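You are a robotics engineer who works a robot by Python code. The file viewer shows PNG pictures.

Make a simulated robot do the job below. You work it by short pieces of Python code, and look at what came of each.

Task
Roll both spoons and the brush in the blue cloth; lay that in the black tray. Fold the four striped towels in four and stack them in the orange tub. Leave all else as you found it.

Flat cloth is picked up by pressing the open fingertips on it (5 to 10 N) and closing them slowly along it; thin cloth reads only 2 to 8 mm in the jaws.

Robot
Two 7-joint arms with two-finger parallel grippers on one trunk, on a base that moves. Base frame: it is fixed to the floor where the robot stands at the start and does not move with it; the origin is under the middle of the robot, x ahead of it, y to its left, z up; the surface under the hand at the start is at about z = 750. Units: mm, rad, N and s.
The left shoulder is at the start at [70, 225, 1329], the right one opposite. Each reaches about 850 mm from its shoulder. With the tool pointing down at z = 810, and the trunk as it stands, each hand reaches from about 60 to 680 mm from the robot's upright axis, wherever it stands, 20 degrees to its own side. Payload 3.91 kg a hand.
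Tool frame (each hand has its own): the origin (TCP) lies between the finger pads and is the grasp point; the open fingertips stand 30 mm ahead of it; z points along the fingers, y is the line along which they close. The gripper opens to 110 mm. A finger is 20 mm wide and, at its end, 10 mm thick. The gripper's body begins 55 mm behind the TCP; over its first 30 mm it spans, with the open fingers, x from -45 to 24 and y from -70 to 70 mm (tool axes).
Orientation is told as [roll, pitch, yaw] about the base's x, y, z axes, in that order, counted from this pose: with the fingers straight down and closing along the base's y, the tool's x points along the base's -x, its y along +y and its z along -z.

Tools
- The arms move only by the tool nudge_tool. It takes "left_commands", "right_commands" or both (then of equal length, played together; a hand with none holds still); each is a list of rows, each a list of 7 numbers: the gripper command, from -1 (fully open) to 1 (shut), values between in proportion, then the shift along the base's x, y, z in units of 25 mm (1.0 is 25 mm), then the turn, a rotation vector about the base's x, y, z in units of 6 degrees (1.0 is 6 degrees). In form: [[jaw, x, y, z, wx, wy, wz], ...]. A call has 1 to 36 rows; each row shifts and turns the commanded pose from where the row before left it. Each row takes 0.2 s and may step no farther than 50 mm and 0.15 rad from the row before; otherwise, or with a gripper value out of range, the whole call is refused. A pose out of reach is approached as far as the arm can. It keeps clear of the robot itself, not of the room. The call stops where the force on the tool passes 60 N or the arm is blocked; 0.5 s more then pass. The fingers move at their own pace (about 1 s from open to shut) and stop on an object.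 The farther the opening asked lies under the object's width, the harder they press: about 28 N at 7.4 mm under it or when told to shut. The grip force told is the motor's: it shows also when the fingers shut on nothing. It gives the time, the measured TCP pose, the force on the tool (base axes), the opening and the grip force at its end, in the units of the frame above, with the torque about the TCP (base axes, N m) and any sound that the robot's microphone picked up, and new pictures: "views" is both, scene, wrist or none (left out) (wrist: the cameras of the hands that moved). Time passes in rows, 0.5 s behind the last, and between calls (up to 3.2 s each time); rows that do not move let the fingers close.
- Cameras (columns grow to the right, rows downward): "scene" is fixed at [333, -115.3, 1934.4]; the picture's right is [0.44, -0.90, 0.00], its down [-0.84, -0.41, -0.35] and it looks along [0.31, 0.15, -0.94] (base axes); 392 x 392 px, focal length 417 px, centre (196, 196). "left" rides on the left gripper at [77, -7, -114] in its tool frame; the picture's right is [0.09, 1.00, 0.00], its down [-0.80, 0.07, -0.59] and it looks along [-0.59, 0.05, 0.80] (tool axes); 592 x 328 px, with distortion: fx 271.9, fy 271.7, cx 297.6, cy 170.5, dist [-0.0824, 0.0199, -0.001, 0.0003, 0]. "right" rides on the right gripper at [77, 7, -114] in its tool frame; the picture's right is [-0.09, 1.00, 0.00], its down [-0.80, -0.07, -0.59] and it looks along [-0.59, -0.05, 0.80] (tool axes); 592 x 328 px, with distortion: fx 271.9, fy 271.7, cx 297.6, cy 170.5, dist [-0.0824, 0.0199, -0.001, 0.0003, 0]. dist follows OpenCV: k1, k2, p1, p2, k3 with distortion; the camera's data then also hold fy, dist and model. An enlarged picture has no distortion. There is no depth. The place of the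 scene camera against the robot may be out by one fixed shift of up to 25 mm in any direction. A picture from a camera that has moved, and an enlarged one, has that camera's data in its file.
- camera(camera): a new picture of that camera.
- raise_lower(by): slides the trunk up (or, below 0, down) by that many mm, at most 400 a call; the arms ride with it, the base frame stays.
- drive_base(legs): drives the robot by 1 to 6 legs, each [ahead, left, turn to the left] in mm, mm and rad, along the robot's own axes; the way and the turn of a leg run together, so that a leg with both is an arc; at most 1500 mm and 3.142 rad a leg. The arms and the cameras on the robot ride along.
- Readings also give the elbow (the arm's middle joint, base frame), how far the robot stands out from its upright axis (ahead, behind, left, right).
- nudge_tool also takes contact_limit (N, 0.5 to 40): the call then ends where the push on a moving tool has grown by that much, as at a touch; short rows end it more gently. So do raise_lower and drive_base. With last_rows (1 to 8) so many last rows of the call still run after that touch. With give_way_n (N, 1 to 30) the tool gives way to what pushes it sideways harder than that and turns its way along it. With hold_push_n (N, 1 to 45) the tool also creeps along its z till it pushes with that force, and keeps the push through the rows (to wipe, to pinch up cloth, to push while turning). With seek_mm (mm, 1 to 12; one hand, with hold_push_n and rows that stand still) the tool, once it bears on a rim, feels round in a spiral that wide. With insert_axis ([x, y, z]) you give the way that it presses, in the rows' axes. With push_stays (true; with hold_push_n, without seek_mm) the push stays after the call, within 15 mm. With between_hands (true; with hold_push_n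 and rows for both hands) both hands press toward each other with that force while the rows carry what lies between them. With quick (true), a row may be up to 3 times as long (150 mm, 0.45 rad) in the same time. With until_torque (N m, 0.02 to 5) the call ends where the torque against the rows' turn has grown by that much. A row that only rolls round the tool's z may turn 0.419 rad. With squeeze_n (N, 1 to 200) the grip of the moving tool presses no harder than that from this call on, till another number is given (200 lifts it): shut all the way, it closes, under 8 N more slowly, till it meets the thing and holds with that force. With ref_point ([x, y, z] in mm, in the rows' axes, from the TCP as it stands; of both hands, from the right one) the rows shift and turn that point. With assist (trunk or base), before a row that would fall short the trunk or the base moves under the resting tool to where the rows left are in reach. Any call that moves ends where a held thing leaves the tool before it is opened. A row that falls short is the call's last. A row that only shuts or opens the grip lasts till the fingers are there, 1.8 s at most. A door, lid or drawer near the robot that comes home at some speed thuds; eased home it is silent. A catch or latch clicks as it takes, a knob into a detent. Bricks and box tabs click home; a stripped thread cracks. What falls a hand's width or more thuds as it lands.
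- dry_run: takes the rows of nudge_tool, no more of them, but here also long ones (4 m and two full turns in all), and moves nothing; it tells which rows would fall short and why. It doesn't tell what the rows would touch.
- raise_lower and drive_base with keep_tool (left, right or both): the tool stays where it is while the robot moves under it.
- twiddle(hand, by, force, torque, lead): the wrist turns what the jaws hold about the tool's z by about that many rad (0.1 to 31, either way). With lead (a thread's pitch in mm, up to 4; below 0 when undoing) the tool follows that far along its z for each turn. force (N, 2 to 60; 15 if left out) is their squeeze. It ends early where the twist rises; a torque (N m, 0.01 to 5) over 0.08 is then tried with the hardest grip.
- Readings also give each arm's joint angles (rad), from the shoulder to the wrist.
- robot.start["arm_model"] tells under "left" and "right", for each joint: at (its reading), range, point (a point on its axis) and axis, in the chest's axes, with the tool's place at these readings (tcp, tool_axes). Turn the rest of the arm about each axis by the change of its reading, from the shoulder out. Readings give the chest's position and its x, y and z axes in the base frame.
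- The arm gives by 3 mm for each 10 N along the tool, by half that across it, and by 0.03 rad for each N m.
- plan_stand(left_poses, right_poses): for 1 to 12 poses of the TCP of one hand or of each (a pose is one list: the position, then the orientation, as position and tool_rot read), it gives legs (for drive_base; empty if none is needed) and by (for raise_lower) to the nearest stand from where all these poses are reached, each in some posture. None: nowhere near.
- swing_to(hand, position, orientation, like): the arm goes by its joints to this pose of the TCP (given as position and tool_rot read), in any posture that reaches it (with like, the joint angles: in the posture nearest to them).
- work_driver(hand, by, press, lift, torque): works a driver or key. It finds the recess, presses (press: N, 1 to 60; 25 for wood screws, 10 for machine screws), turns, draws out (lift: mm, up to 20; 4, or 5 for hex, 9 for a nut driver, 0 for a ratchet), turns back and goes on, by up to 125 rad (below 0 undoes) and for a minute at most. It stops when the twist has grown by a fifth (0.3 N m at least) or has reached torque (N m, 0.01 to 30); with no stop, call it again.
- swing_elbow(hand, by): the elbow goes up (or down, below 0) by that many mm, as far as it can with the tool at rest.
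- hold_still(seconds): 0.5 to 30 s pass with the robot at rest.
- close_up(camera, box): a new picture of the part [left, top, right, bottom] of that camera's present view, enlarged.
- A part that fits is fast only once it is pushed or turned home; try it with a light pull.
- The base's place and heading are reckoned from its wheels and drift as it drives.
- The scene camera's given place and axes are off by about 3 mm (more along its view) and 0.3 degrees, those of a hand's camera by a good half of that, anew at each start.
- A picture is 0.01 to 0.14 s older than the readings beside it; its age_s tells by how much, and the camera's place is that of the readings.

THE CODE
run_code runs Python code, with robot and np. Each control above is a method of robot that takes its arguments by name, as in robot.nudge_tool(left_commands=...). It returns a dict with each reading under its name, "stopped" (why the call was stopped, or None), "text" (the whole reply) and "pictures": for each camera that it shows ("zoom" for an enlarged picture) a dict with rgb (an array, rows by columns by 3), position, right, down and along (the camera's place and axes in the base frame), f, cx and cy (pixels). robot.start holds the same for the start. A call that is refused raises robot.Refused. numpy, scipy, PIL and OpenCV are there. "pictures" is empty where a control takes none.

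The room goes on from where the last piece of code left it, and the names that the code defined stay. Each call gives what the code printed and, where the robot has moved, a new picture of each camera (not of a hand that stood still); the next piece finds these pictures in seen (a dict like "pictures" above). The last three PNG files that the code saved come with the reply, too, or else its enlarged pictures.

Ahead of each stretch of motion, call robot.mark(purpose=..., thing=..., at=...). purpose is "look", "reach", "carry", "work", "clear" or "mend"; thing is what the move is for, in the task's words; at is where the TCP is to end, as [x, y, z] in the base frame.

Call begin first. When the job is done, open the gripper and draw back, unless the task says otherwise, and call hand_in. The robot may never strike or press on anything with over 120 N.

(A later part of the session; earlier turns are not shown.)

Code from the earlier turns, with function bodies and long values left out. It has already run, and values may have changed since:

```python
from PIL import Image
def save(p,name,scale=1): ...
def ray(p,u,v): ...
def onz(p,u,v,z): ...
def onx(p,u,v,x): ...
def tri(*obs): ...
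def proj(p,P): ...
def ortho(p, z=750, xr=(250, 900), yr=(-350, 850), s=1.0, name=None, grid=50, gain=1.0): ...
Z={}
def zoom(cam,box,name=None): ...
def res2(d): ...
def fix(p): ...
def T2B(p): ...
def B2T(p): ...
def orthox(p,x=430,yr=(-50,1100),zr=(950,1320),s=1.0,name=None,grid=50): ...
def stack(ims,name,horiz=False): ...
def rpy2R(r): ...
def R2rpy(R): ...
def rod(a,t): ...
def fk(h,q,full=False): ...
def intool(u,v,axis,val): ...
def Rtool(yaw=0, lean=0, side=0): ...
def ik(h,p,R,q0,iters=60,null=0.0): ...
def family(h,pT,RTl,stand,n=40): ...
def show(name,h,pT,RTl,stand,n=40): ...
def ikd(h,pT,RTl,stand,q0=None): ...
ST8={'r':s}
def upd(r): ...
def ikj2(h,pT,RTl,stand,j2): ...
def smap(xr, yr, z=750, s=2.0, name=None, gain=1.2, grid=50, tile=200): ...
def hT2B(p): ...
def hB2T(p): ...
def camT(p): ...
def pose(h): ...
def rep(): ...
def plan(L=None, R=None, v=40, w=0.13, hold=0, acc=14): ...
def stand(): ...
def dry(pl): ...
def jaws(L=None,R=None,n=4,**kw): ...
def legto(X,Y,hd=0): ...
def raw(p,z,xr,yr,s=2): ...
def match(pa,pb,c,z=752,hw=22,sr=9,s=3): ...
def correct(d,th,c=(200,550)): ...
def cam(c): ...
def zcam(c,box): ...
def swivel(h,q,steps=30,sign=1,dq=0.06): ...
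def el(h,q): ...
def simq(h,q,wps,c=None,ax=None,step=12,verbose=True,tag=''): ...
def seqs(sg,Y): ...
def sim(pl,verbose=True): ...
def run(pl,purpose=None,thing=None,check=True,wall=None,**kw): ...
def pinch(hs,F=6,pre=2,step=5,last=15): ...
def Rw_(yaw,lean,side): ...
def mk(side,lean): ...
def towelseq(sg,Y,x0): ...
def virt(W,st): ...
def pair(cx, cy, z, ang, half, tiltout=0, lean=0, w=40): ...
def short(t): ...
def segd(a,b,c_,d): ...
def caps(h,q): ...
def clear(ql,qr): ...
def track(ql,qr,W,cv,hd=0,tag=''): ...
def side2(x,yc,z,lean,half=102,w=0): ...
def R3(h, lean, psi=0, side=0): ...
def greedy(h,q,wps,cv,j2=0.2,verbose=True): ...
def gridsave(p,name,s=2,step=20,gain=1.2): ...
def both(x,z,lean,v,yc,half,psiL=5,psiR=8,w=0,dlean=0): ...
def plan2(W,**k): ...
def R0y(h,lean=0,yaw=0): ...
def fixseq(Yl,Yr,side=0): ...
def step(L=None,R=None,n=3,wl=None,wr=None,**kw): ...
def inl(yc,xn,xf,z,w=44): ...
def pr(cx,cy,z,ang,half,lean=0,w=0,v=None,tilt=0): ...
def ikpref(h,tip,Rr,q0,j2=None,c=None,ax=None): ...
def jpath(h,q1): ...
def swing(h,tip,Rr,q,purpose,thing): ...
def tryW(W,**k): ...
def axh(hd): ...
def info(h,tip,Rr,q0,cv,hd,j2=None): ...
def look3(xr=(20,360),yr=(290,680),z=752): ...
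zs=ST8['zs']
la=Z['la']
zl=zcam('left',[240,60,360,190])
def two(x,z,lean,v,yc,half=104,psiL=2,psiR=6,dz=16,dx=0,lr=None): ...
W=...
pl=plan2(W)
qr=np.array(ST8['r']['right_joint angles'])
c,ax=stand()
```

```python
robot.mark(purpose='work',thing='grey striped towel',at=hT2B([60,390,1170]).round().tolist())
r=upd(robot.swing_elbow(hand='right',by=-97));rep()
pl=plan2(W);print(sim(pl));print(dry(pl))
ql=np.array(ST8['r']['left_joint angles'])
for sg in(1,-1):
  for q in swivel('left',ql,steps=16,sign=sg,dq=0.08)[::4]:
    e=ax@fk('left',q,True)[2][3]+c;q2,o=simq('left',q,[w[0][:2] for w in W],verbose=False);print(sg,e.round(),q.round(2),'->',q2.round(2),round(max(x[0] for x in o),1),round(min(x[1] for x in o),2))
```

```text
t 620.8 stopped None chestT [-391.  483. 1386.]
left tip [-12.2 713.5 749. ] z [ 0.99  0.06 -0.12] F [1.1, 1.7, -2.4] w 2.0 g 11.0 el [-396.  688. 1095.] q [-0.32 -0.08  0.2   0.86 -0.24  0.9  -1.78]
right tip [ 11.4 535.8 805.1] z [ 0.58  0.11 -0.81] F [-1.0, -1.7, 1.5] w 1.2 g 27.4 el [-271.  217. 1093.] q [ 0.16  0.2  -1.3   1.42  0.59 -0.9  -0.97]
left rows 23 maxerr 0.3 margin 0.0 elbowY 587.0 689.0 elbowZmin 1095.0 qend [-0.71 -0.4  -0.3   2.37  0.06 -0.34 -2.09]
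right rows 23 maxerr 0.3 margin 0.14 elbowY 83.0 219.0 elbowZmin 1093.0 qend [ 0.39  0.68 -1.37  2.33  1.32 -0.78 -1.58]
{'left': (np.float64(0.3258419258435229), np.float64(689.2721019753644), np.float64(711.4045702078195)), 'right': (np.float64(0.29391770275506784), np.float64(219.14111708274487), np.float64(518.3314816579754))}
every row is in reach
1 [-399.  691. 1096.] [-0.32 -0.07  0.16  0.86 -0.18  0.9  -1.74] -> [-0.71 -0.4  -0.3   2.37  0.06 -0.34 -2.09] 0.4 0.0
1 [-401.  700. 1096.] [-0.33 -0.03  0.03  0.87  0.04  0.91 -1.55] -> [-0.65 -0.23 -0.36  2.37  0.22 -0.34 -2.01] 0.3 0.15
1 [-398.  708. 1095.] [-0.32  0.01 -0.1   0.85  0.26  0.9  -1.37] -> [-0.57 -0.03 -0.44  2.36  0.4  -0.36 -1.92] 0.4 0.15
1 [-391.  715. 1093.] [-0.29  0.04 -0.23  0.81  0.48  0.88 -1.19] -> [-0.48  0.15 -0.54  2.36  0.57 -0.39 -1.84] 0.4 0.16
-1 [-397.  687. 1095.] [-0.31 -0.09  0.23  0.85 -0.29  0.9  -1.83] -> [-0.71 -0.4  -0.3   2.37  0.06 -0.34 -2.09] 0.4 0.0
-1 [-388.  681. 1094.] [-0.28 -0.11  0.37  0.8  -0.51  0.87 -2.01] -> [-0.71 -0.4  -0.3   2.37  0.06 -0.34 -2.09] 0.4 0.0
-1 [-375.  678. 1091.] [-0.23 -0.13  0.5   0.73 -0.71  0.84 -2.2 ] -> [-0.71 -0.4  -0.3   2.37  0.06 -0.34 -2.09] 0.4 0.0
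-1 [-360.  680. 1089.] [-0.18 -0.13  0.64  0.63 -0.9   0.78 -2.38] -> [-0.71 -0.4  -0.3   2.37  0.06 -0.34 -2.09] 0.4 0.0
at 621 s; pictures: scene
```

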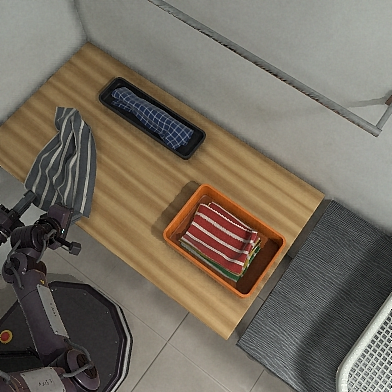

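```python
W=[(((-12,712,785),R3('left',80,-1),0,10),((10,525,825),R3('right',42,10),0,10)),two(30,900,74,24,575,lr=55,psiL=8),two(66,1020,72,26,530,lr=68,psiL=10)]
pl=plan2(W);print(sim(pl));print(dry(pl))
r=run(pl,'work','grey striped towel');rep()
a=cam('left');b=cam('right')
Image.fromarray(np.vstack([np.clip(a['rgb']*1.4,0,255).astype(np.uint8),b['rgb']])).resize((1184,1312)).save('b.png')
p=zcam('scene',[0,70,190,260]);gridsave(p,'a.png',s=2.5,gain=1.4)
```

```text
left rows 16 maxerr 0.2 margin 0.18 elbowY 646.0 689.0 elbowZmin 1095.0 qend [-0.68 -0.22  0.03  2.15 -0.27 -0.25 -1.76]
right rows 16 maxerr 0.3 margin 0.22 elbowY 108.0 219.0 elbowZmin 1093.0 qend [ 0.3   0.59 -1.47  2.04  1.24 -0.71 -1.36]
{'left': (np.float64(0.2275742874700038), np.float64(689.2721019753644), np.float64(721.0955498785764)), 'right': (np.float64(0.29147865782333504), np.float64(219.14111708274487), np.float64(518.3314816579754))}
every row is in reach
t 624.6 stopped None chestT [-391.  482. 1386.]
left tip [  65.9  632.9 1021. ] z [ 0.94 -0.16 -0.3 ] F [2.3, -1.0, -2.3] w 2.0 g 11.1 el [-498.  669. 1145.] q [-0.7  -0.13 -0.02  2.16 -0.19 -0.22 -1.71]
right tip [  65.6  425.2 1036.9] z [ 0.92  0.1  -0.37] F [-1.4, 0.5, 1.2] w 1.2 g 28.2 el [-261.  110. 1131.] q [ 0.24  0.57 -1.42  2.06  1.23 -0.68 -1.41]
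at 626 s; pictures: scene, right, left, b.png, a.png
```

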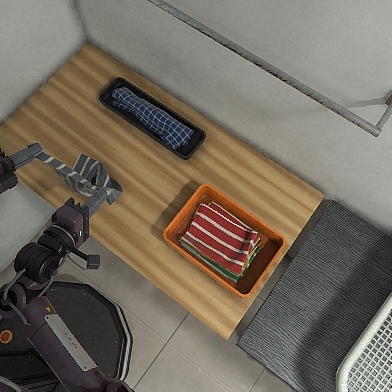

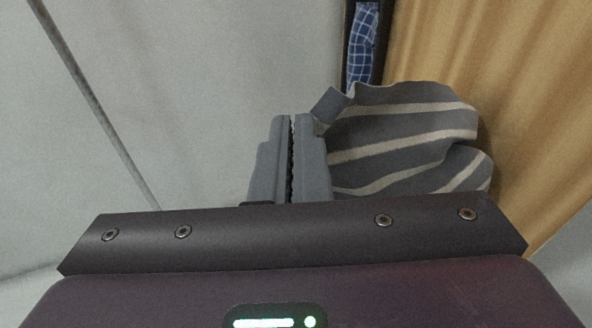

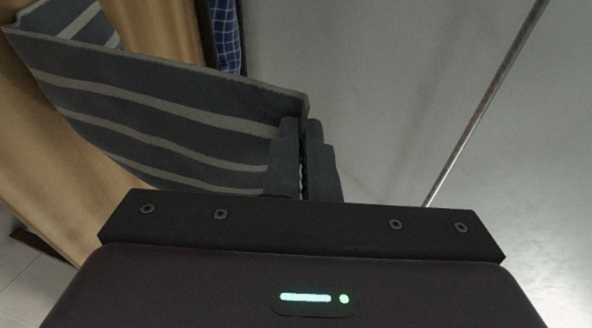

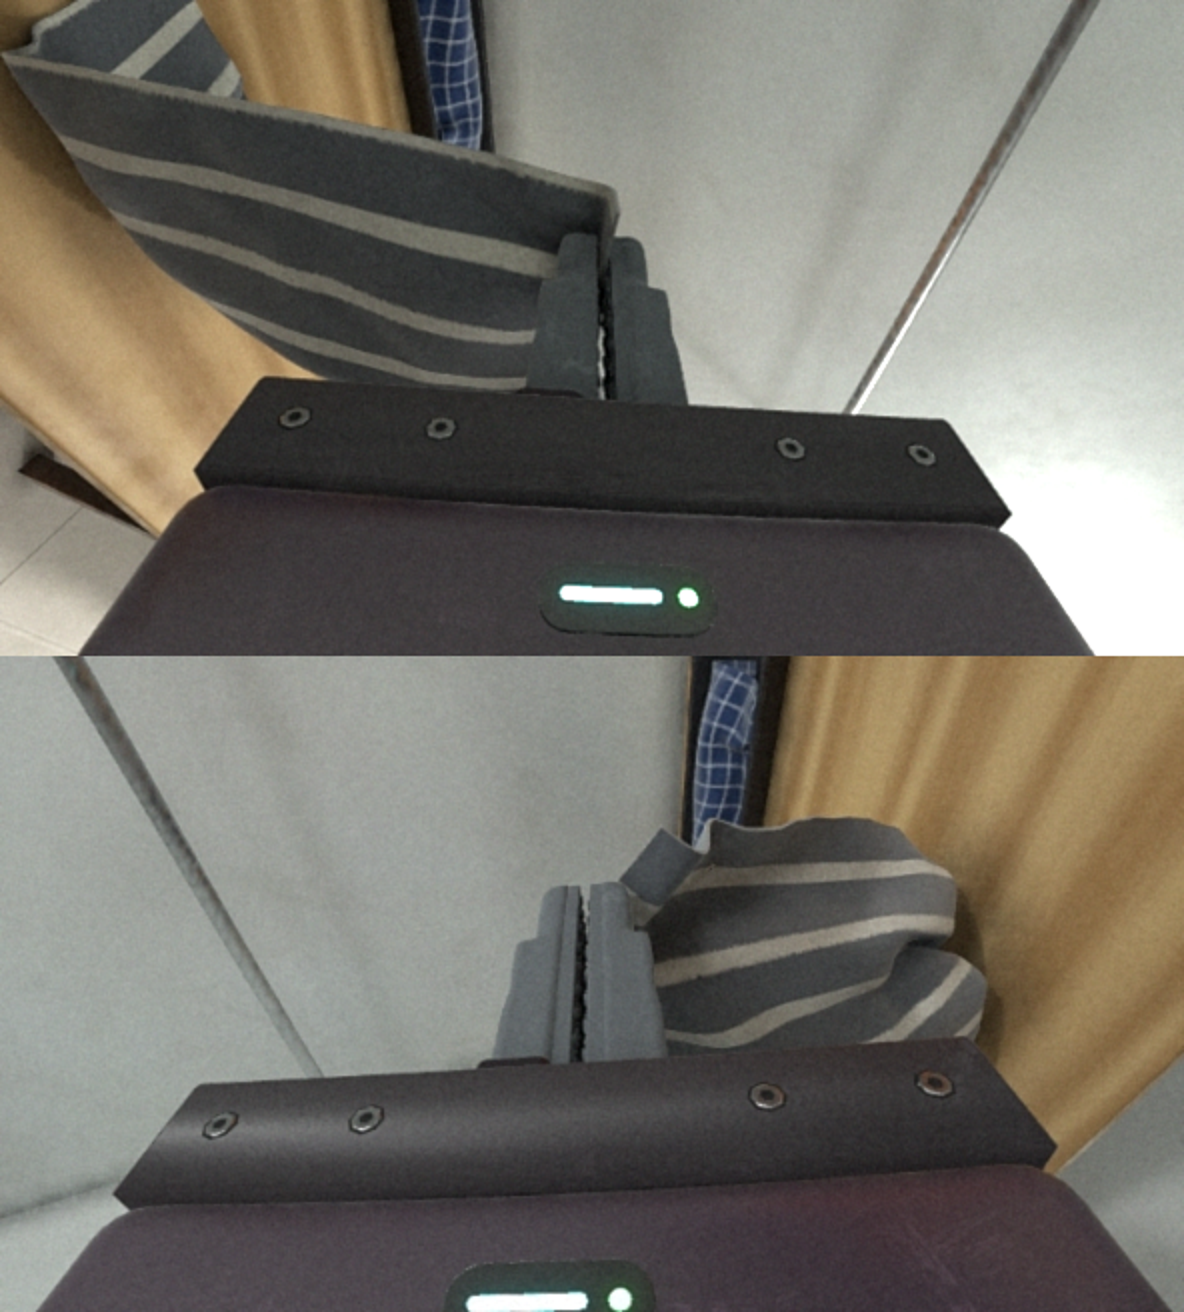

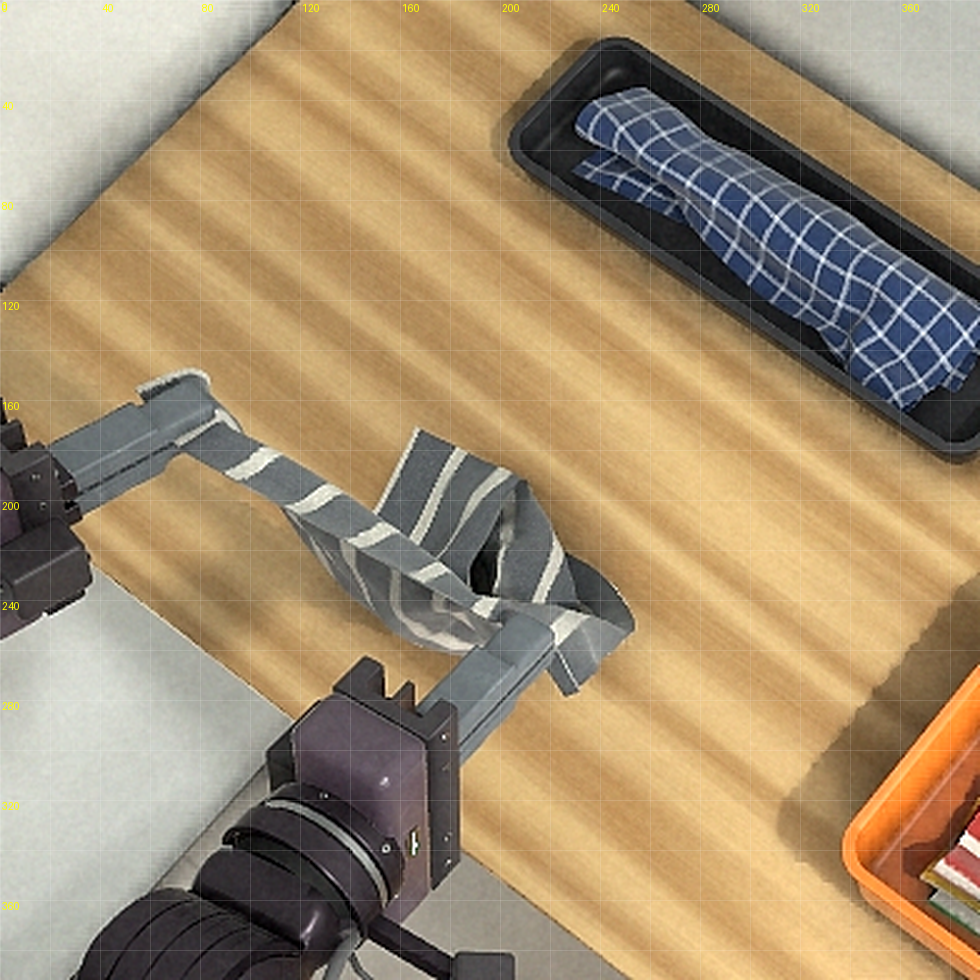

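```python
import inspect
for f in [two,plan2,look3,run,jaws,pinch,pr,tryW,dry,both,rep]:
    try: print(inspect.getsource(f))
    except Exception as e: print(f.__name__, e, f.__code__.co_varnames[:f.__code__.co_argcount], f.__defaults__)
rep()
```

```text
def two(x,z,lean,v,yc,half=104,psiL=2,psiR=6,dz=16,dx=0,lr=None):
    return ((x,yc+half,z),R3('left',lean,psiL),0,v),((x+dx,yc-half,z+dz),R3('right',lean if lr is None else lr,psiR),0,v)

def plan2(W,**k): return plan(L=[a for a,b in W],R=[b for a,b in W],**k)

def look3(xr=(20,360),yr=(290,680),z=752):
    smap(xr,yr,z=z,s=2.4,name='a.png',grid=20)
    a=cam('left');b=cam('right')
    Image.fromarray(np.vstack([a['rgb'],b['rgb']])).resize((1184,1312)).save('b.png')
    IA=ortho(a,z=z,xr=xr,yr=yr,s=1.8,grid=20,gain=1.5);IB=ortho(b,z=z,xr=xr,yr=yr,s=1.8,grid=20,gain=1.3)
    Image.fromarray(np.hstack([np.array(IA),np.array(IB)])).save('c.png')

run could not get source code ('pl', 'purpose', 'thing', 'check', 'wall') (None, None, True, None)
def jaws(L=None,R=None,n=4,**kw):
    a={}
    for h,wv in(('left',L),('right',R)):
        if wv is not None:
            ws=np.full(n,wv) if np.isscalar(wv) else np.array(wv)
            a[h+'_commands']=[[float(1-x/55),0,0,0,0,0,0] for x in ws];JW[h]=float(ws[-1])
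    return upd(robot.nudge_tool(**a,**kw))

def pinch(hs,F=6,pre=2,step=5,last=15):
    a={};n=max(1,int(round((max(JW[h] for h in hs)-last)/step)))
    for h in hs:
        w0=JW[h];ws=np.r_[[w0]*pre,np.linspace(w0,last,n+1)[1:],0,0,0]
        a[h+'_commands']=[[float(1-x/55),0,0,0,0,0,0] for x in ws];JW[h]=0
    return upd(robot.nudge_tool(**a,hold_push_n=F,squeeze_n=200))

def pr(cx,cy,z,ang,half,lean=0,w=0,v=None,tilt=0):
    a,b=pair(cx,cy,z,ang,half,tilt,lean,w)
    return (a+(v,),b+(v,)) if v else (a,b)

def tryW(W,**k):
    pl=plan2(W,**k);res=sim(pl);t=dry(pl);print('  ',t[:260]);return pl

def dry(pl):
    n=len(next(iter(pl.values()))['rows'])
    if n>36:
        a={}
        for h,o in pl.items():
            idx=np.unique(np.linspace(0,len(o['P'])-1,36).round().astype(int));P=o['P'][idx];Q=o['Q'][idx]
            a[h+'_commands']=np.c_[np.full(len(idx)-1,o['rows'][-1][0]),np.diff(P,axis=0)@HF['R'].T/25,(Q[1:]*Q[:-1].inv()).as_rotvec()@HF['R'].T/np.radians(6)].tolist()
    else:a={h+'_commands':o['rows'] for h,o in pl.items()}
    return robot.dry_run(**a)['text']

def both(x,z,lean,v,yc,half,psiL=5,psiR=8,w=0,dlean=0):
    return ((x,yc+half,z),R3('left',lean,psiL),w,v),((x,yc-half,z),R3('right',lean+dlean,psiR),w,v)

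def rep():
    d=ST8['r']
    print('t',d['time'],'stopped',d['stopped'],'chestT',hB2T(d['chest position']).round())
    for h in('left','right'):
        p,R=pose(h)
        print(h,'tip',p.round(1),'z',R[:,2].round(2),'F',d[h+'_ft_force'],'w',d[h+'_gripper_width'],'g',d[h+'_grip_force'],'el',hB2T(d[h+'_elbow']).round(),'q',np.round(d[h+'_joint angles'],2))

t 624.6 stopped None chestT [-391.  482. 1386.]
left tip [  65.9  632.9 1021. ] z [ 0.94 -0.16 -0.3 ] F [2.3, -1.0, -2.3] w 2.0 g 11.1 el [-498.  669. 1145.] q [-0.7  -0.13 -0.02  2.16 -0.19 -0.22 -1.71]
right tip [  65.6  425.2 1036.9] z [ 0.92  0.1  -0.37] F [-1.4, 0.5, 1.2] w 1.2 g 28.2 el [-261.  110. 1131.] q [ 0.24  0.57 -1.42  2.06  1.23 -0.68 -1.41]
at 626 s; pictures: none, as the robot has not moved
```

```python
s=cam('scene');Image.fromarray(s['rgb']).resize((980,980),Image.LANCZOS).save('a.png')
a=cam('left');b=cam('right')
Image.fromarray(np.vstack([a['rgb'],b['rgb']])).resize((1184,1312)).save('b.png')
```

```text
at 626 s; pictures: a.png, b.png
```

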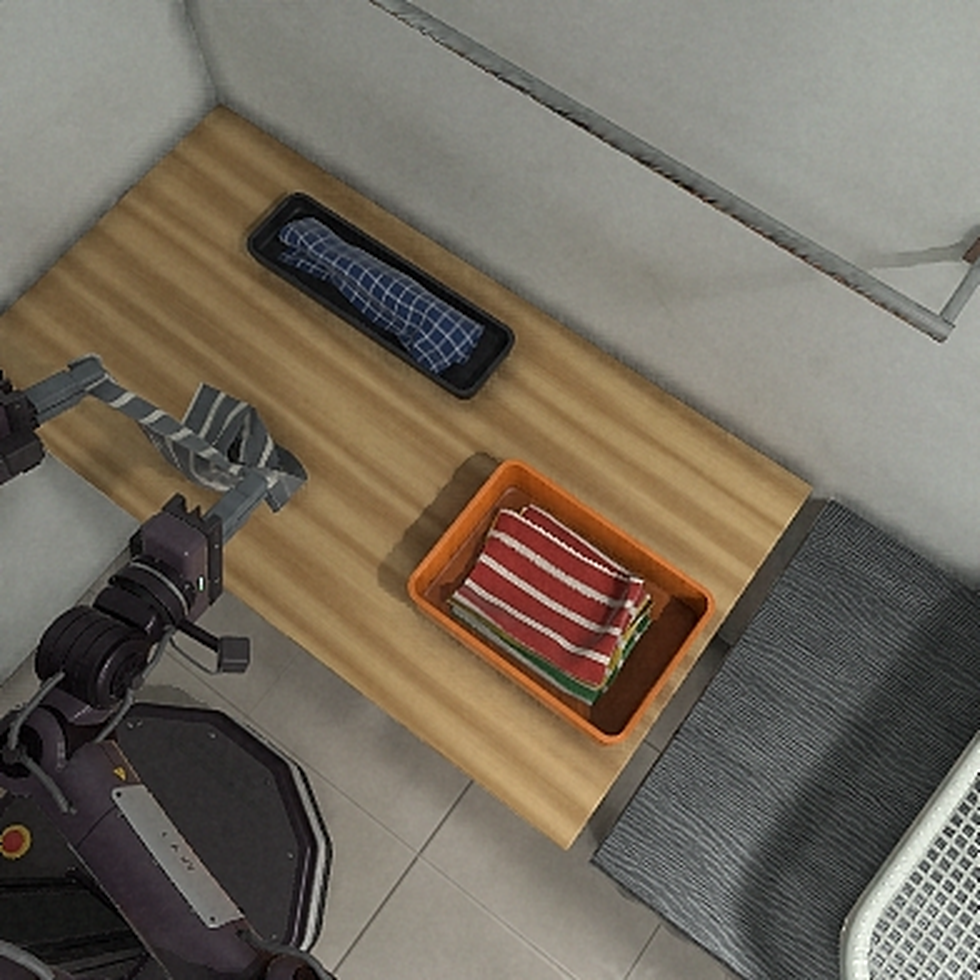

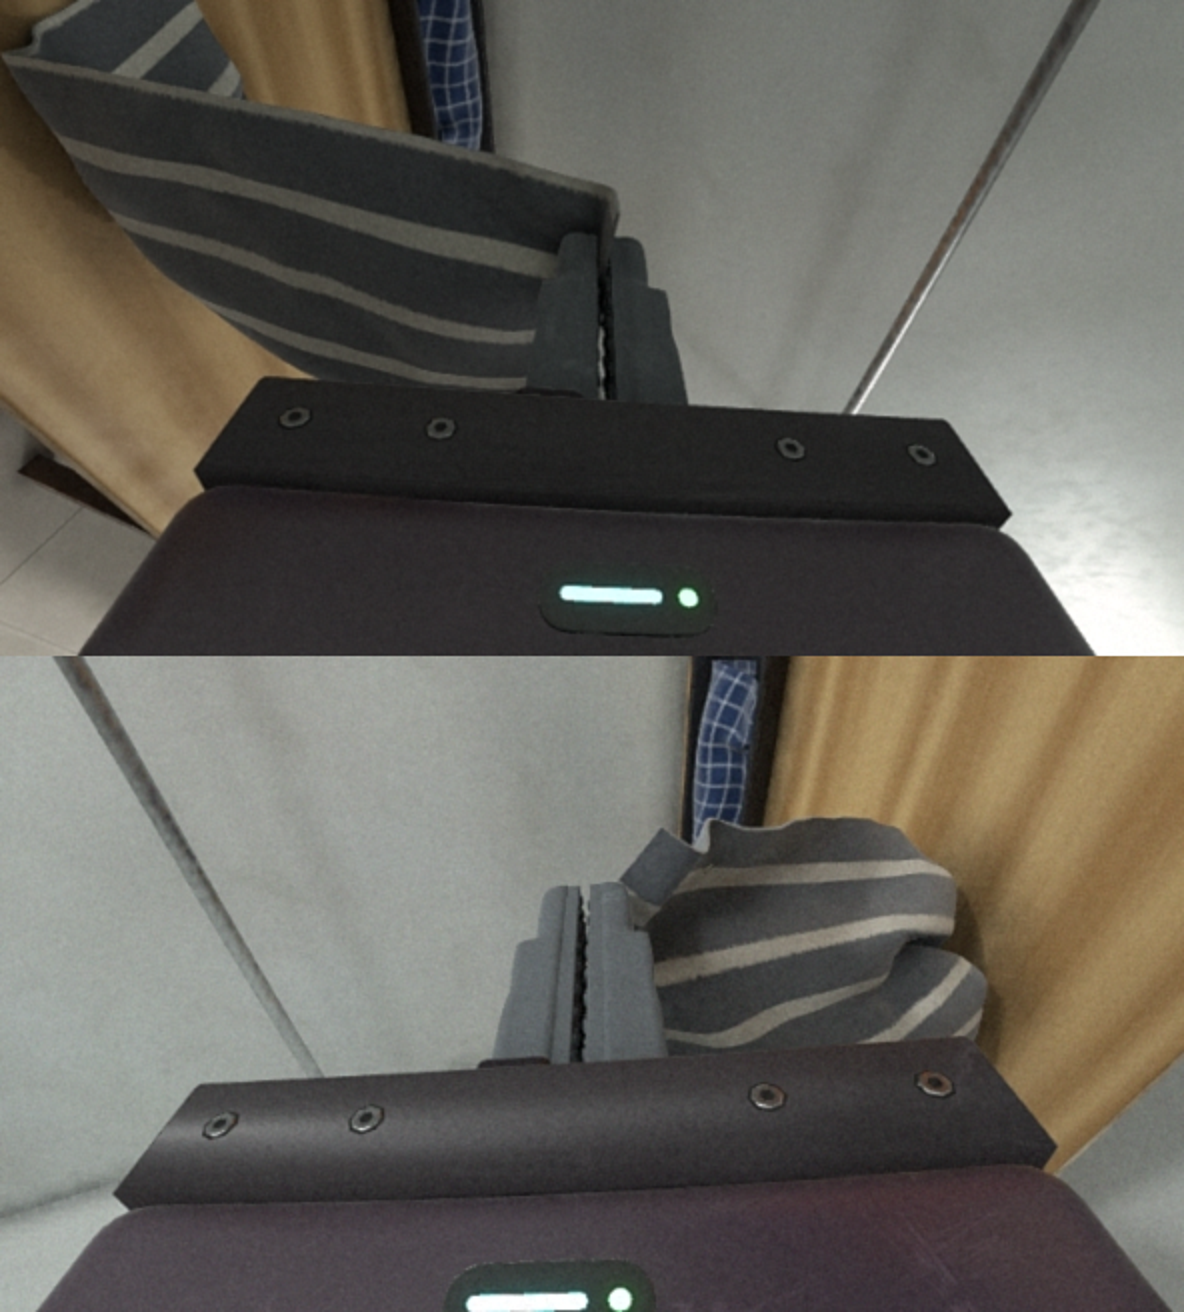

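```python
W=[two(78,1090,76,14,514,psiL=9,lr=72),two(86,1155,79,14,498,psiL=8,lr=76)]
pl=tryW(W,hold=3)
print(dry(pl))
```

```text
left rows 14 maxerr 0.4 margin 0.12 elbowY 628.0 669.0 elbowZmin 1142.0 qend [-0.65 -0.26 -0.22  2.4  -0.04 -0.43 -1.9 ]
right rows 14 maxerr 0.3 margin 0.16 elbowY 88.0 109.0 elbowZmin 1133.0 qend [ 0.34  0.66 -1.31  2.34  1.3  -0.77 -1.62]
   every row is in reach
every row is in reach
at 626 s; pictures: scene
```

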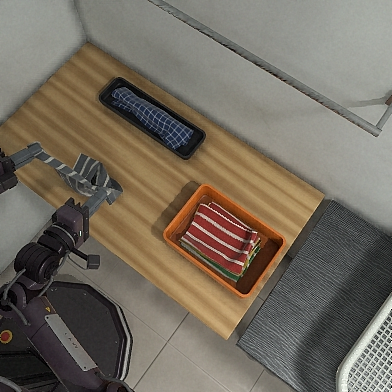

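```python
r=run(pl,'work','grey striped towel');rep()
s=cam('scene');Image.fromarray(s['rgb']).resize((980,980),Image.LANCZOS).save('a.png')
a=cam('left');b=cam('right')
Image.fromarray(np.vstack([a['rgb'],b['rgb']])).resize((1184,1312)).save('b.png')
```

```text
t 629.3 stopped None chestT [-391.  482. 1386.]
left tip [  86.6  602.5 1154.8] z [ 0.97 -0.14 -0.19] F [0.5, 0.6, -0.9] w 2.0 g 10.5 el [-463.  741. 1123.] q [-0.56  0.13 -0.36  2.41  0.28 -0.44 -1.73]
right tip [  87.1  394.  1170.4] z [ 0.97  0.09 -0.24] F [-3.2, 1.5, 0.3] w 1.2 g 27.8 el [-267.  102. 1136.] q [ 0.21  0.6  -1.2   2.35  1.24 -0.72 -1.69]
at 631 s; pictures: scene, right, left, a.png, b.png
```

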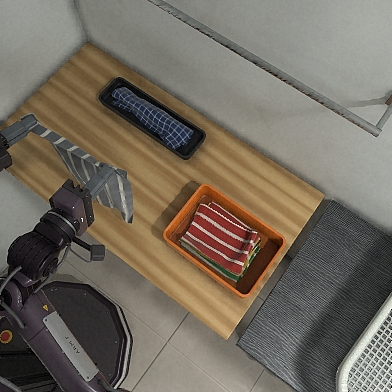

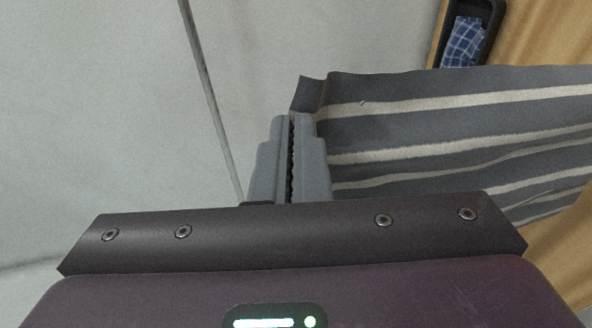

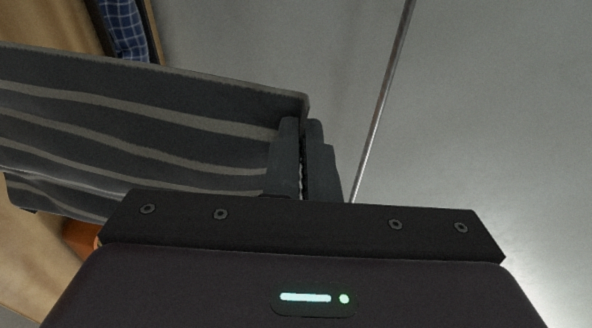

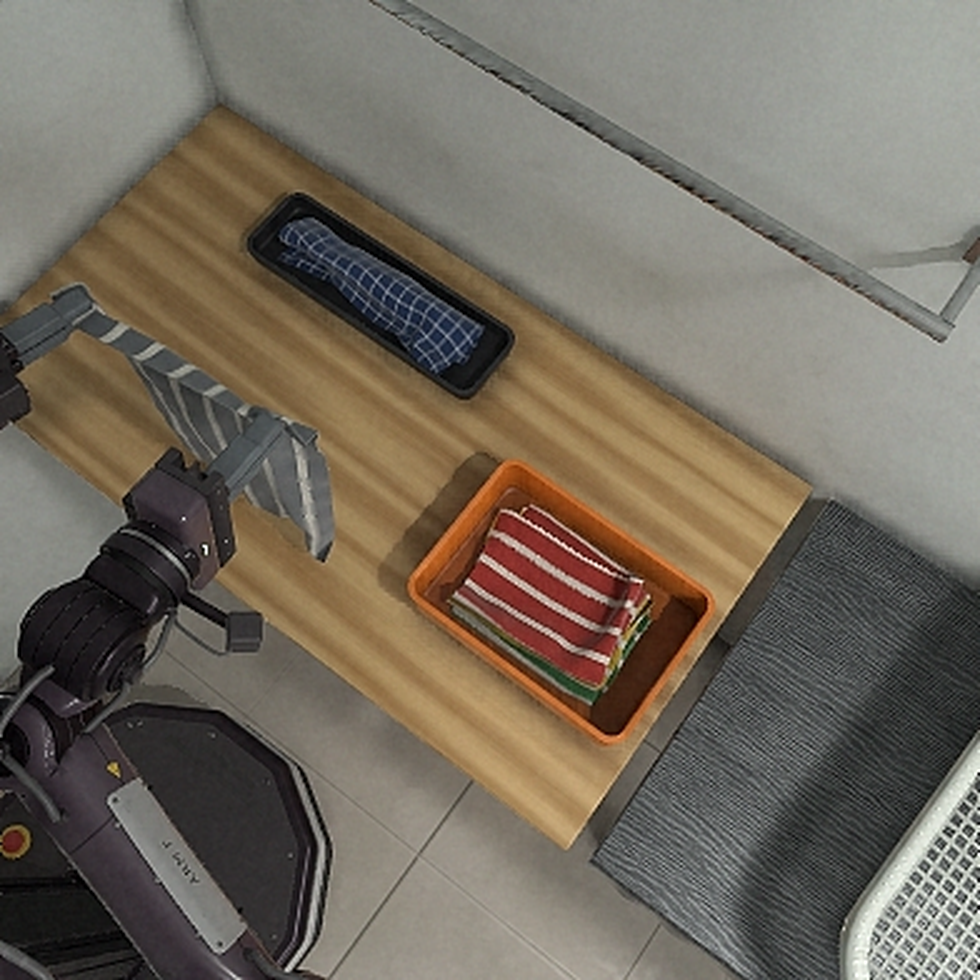

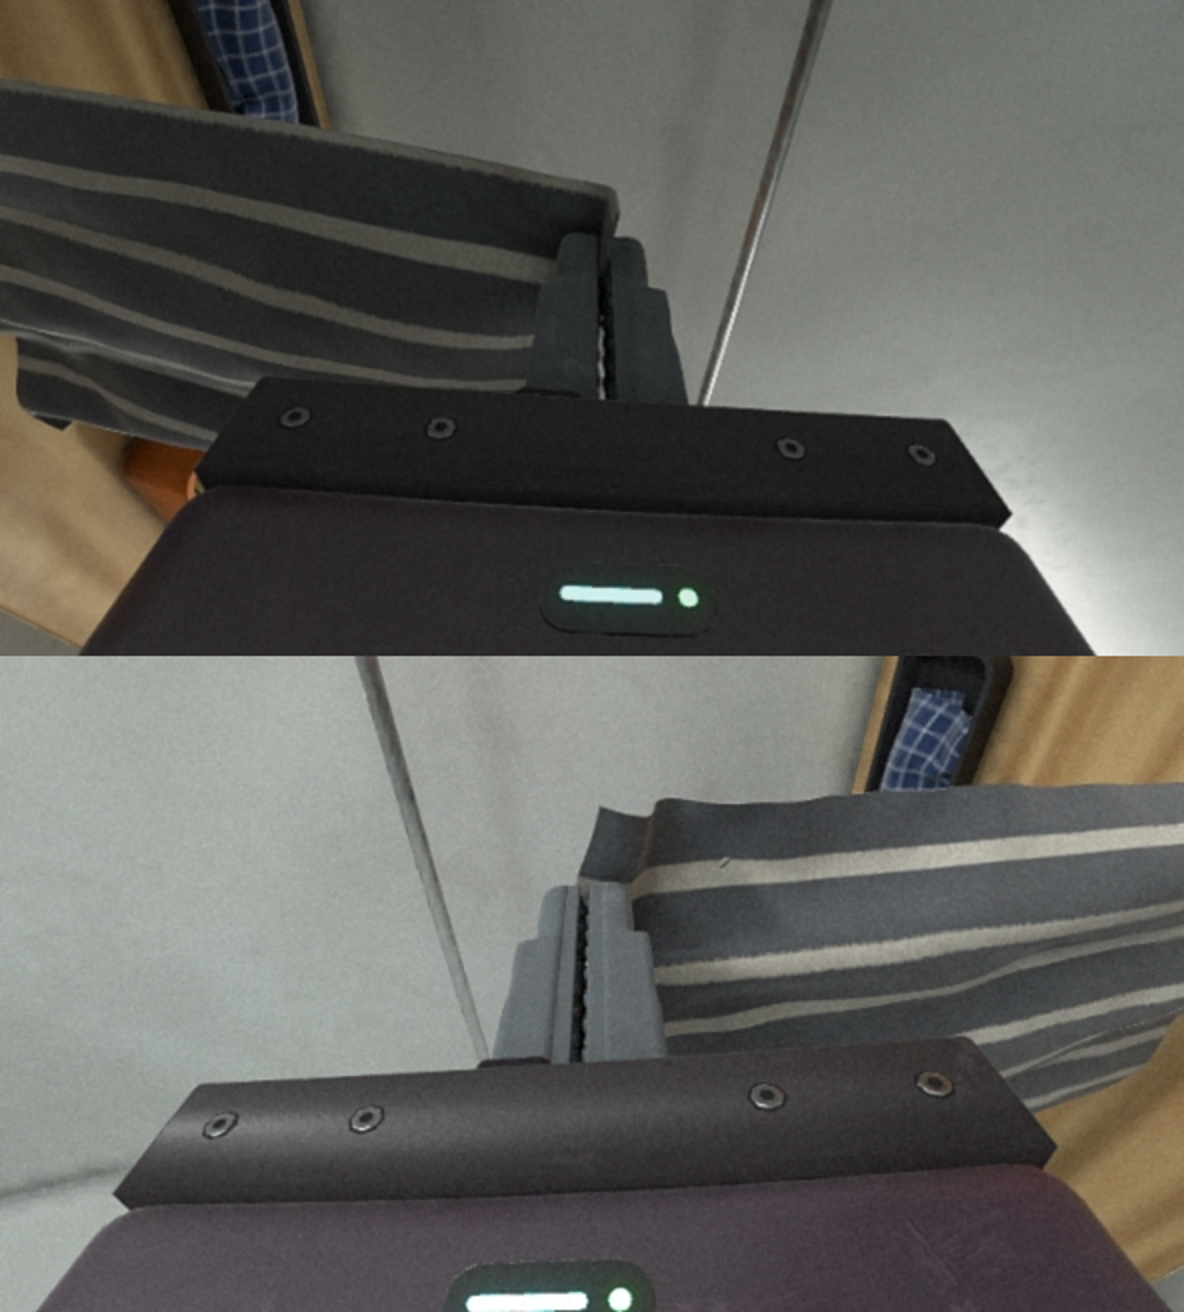

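```python
p=zcam('scene',[10,105,150,245]);Image.fromarray(p['rgb']).resize((1000,1000),Image.LANCZOS).save('a.png')
a=zcam('left',[0,90,200,290]);b=zcam('right',[400,90,592,282])
Image.fromarray(np.hstack([np.array(Image.fromarray(np.clip(a['rgb']*1.7,0,255).astype(np.uint8)).resize((700,700))),np.array(Image.fromarray(b['rgb']).resize((700,700)))])).save('b.png')
print(p['rgb'].shape,a['rgb'].shape,b['rgb'].shape)
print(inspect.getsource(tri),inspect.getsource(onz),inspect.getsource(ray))
```

```text
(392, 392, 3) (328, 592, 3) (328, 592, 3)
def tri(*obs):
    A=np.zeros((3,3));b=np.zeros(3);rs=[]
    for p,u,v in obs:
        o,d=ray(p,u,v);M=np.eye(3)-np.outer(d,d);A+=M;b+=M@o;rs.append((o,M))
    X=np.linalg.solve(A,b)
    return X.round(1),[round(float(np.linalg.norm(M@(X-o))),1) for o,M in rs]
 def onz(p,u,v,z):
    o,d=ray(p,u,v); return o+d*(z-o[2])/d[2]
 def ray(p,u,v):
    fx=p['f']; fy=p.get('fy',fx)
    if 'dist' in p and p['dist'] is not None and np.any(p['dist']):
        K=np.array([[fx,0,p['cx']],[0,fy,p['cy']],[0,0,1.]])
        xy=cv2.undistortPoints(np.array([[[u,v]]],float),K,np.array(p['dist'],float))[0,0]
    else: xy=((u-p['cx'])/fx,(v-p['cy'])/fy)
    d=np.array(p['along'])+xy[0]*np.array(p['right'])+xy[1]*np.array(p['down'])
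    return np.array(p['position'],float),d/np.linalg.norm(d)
at 632 s; pictures: a.png, b.png
```

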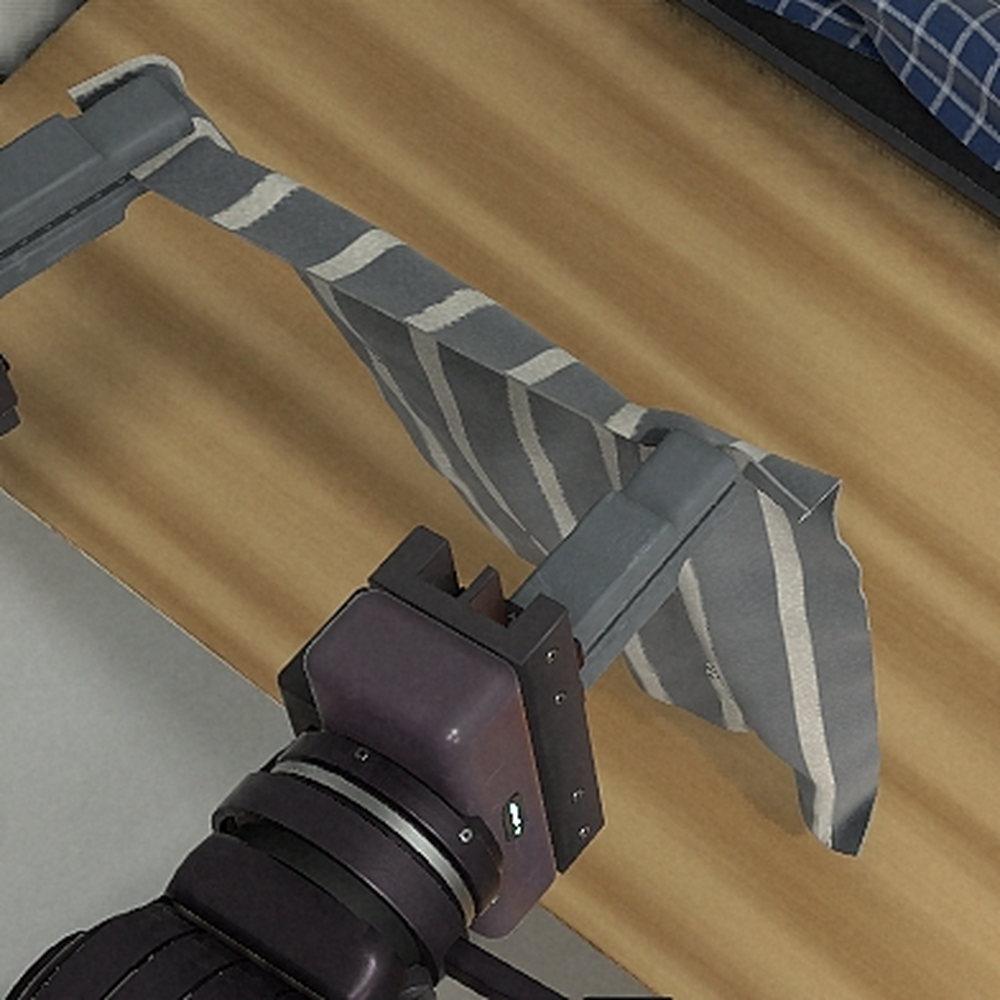

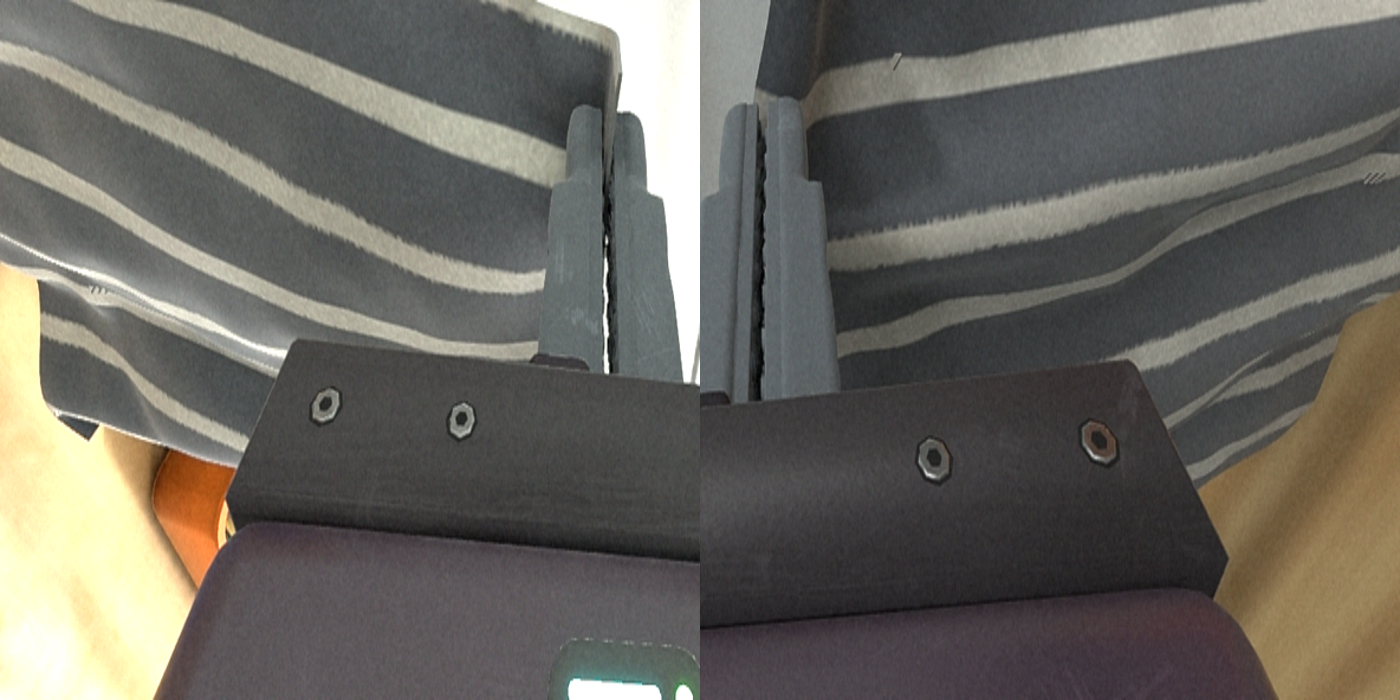

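```python
print(tri((p,858*.392,855*.392),(a,90*592/700,440*328/700)))
print(tri((p,835*.392,850*.392),(a,90*592/700,440*328/700)))
for z in(752,770,790):print(z,onz(p,858*.392,855*.392,z).round(),onz(p,810*.392,833*.392,z).round(),onz(p,745*.392,730*.392,z).round(),onz(p,660*.392,700*.392,z).round())
print('top corner', tri((p,838*.392,478*.392),(cam('right'),300,75)), tri((p,800*.392,520*.392),(cam('right'),300,75)))
a2=zcam('left',[0,150,120,250]);Image.fromarray(np.clip(a2['rgb']*1.6,0,255).astype(np.uint8)).resize((1184,656),Image.LANCZOS).save('b.png')
p2=zcam('scene',[95,185,150,240]);Image.fromarray(p2['rgb']).resize((900,900),Image.LANCZOS).save('a.png')
```

```text
(array([ 80.3, 398.2, 804.9]), [1.8, 1.8])
(array([ 76.5, 404.6, 812.8]), [0.7, 0.7])
752 [ 89. 415. 752.] [ 85. 437. 752.] [103. 488. 752.] [ 91. 525. 752.]
770 [ 87. 409. 770.] [ 82. 431. 770.] [100. 481. 770.] [ 89. 518. 770.]
790 [ 84. 403. 790.] [ 80. 425. 790.] [ 97. 474. 790.] [ 86. 510. 790.]
top corner (array([ 115.1,  369.4, 1156.9]), [2.9, 2.9]) (array([  98.4,  365.1, 1161.5]), [0.2, 0.2])
at 632 s; pictures: b.png, a.png
```

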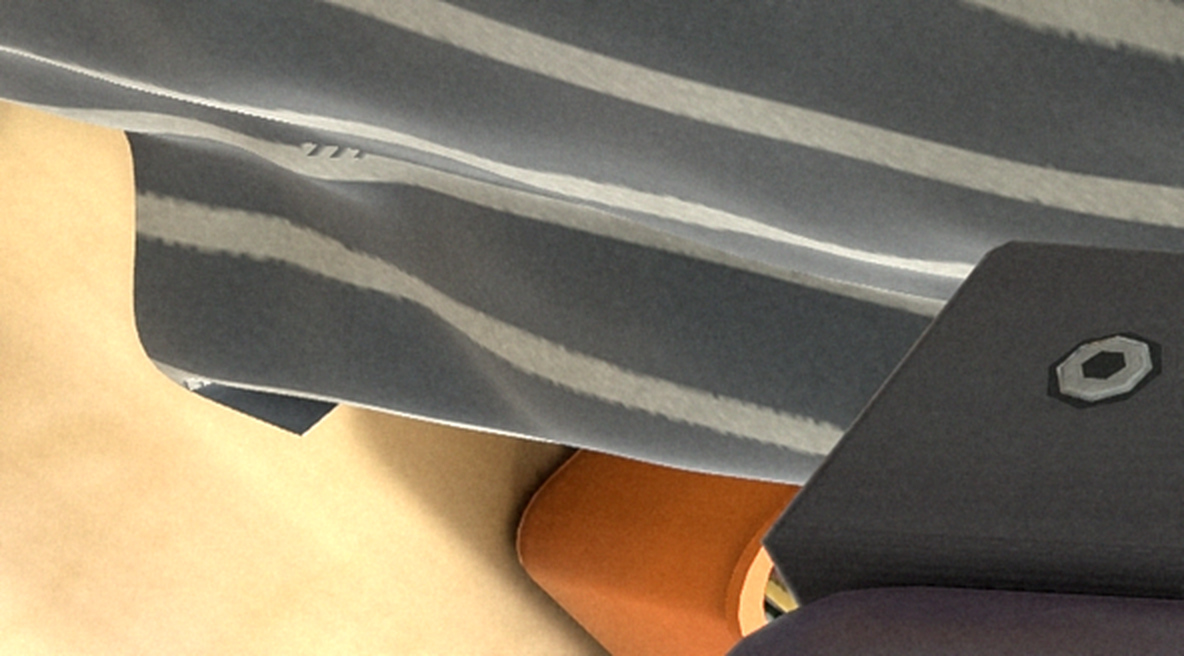

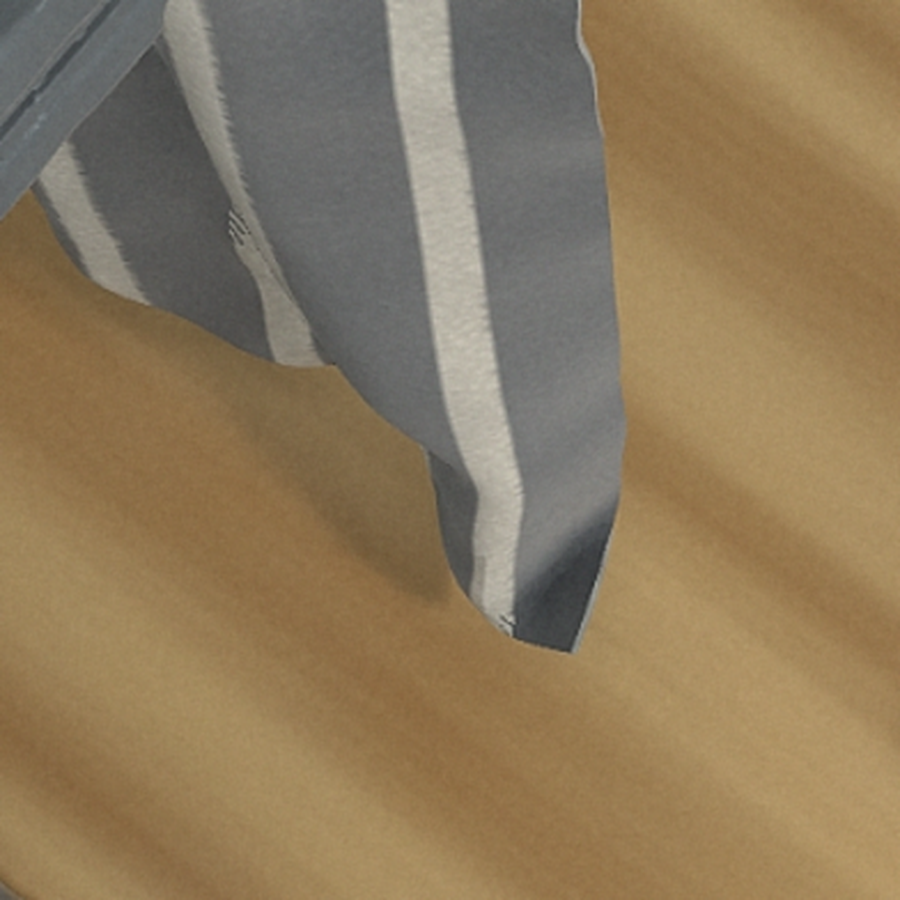

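```python
def onx(p,u,v,x):
    o,d=ray(p,u,v);return o+d*(x-o[0])/d[0]
A=cam('left');B=cam('right')
Image.fromarray(np.vstack([np.clip(A['rgb']*1.5,0,255).astype(np.uint8),B['rgb']])).resize((1184,1312)).save('b.png')
# left edge: match epipolar between scene zoom and left cam
Ls=[(300,265),(345,335),(385,400),(430,465),(480,515),(530,560)]
for u,v in Ls:
    best=min((tri((p,u*.392,v*.392),(A,uu,44+(93-44)*uu/307))[1][0],uu) for uu in np.arange(-150,307,2.))
    print('left edge',best,tri((p,u*.392,v*.392),(A,best[1],44+(93-44)*best[1]/307))[0])
Rs=[(840,540),(862,590),(872,660),(880,750),(870,810)]
for u,v in Rs:
    f=lambda uu:72-(72-66)*(uu-330)/262
    best=min((tri((p,u*.392,v*.392),(B,uu,f(uu)))[1][0],uu) for uu in np.arange(330,700,2.))
    print('right edge',best,tri((p,u*.392,v*.392),(B,best[1],f(best[1])))[0])
for u,v in[(592,178),(575,200),(540,216),(505,228)]:
    print([onz(B,u,v,z).round() for z in(780,800)])
```

```text
left edge (0.1, np.float64(104.0)) [  99.5  623.2 1017.7]
left edge (0.1, np.float64(36.0)) [ 99.1 624.8 962.5]
left edge (0.1, np.float64(-30.0)) [ 97.9 626.2 907.5]
left edge (0.0, np.float64(-102.0)) [ 97.6 625.7 847.9]
left edge (0.8, np.float64(-150.0)) [102.2 621.1 796.6]
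left edge (6.7, np.float64(-150.0)) [111.  611.7 758.6]
right edge (0.0, np.float64(396.0)) [ 117.   380.6 1087.9]
right edge (0.0, np.float64(470.0)) [ 124.1  391.7 1015. ]
right edge (0.0, np.float64(538.0)) [121.4 398.8 941.9]
right edge (0.1, np.float64(622.0)) [114.6 408.  841. ]
right edge (0.1, np.float64(676.0)) [100.2 408.9 798.4]
[array([ 92., 555., 780.]), array([ 85., 543., 800.])]
[array([ 89., 595., 780.]), array([ 83., 581., 800.])]
[array([109., 654., 780.]), array([102., 637., 800.])]
[array([141., 726., 780.]), array([132., 706., 800.])]
at 632 s; pictures: b.png
```

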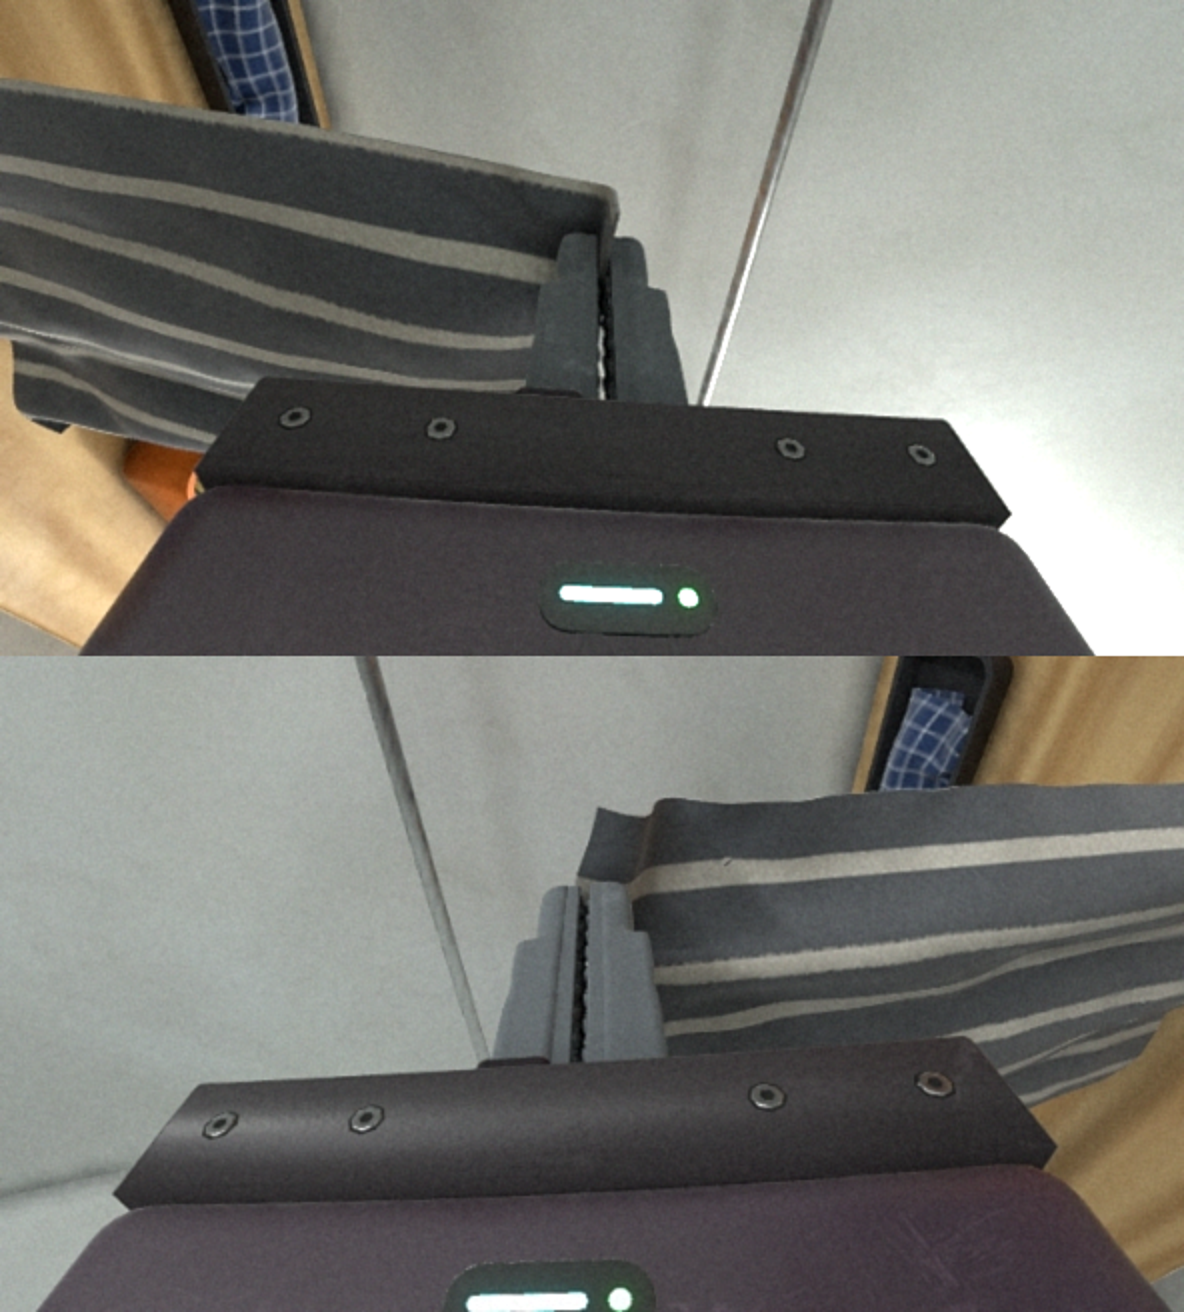

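```python
ims=[]
for i in range(6):
    q=zcam('scene',[30,115,150,235]);ims.append(np.array(Image.fromarray(q['rgb']).resize((480,480),Image.LANCZOS)))
Image.fromarray(np.vstack([np.hstack(ims[:3]),np.hstack(ims[3:])])).save('a.png')
```

```text
at 632 s; pictures: a.png
```

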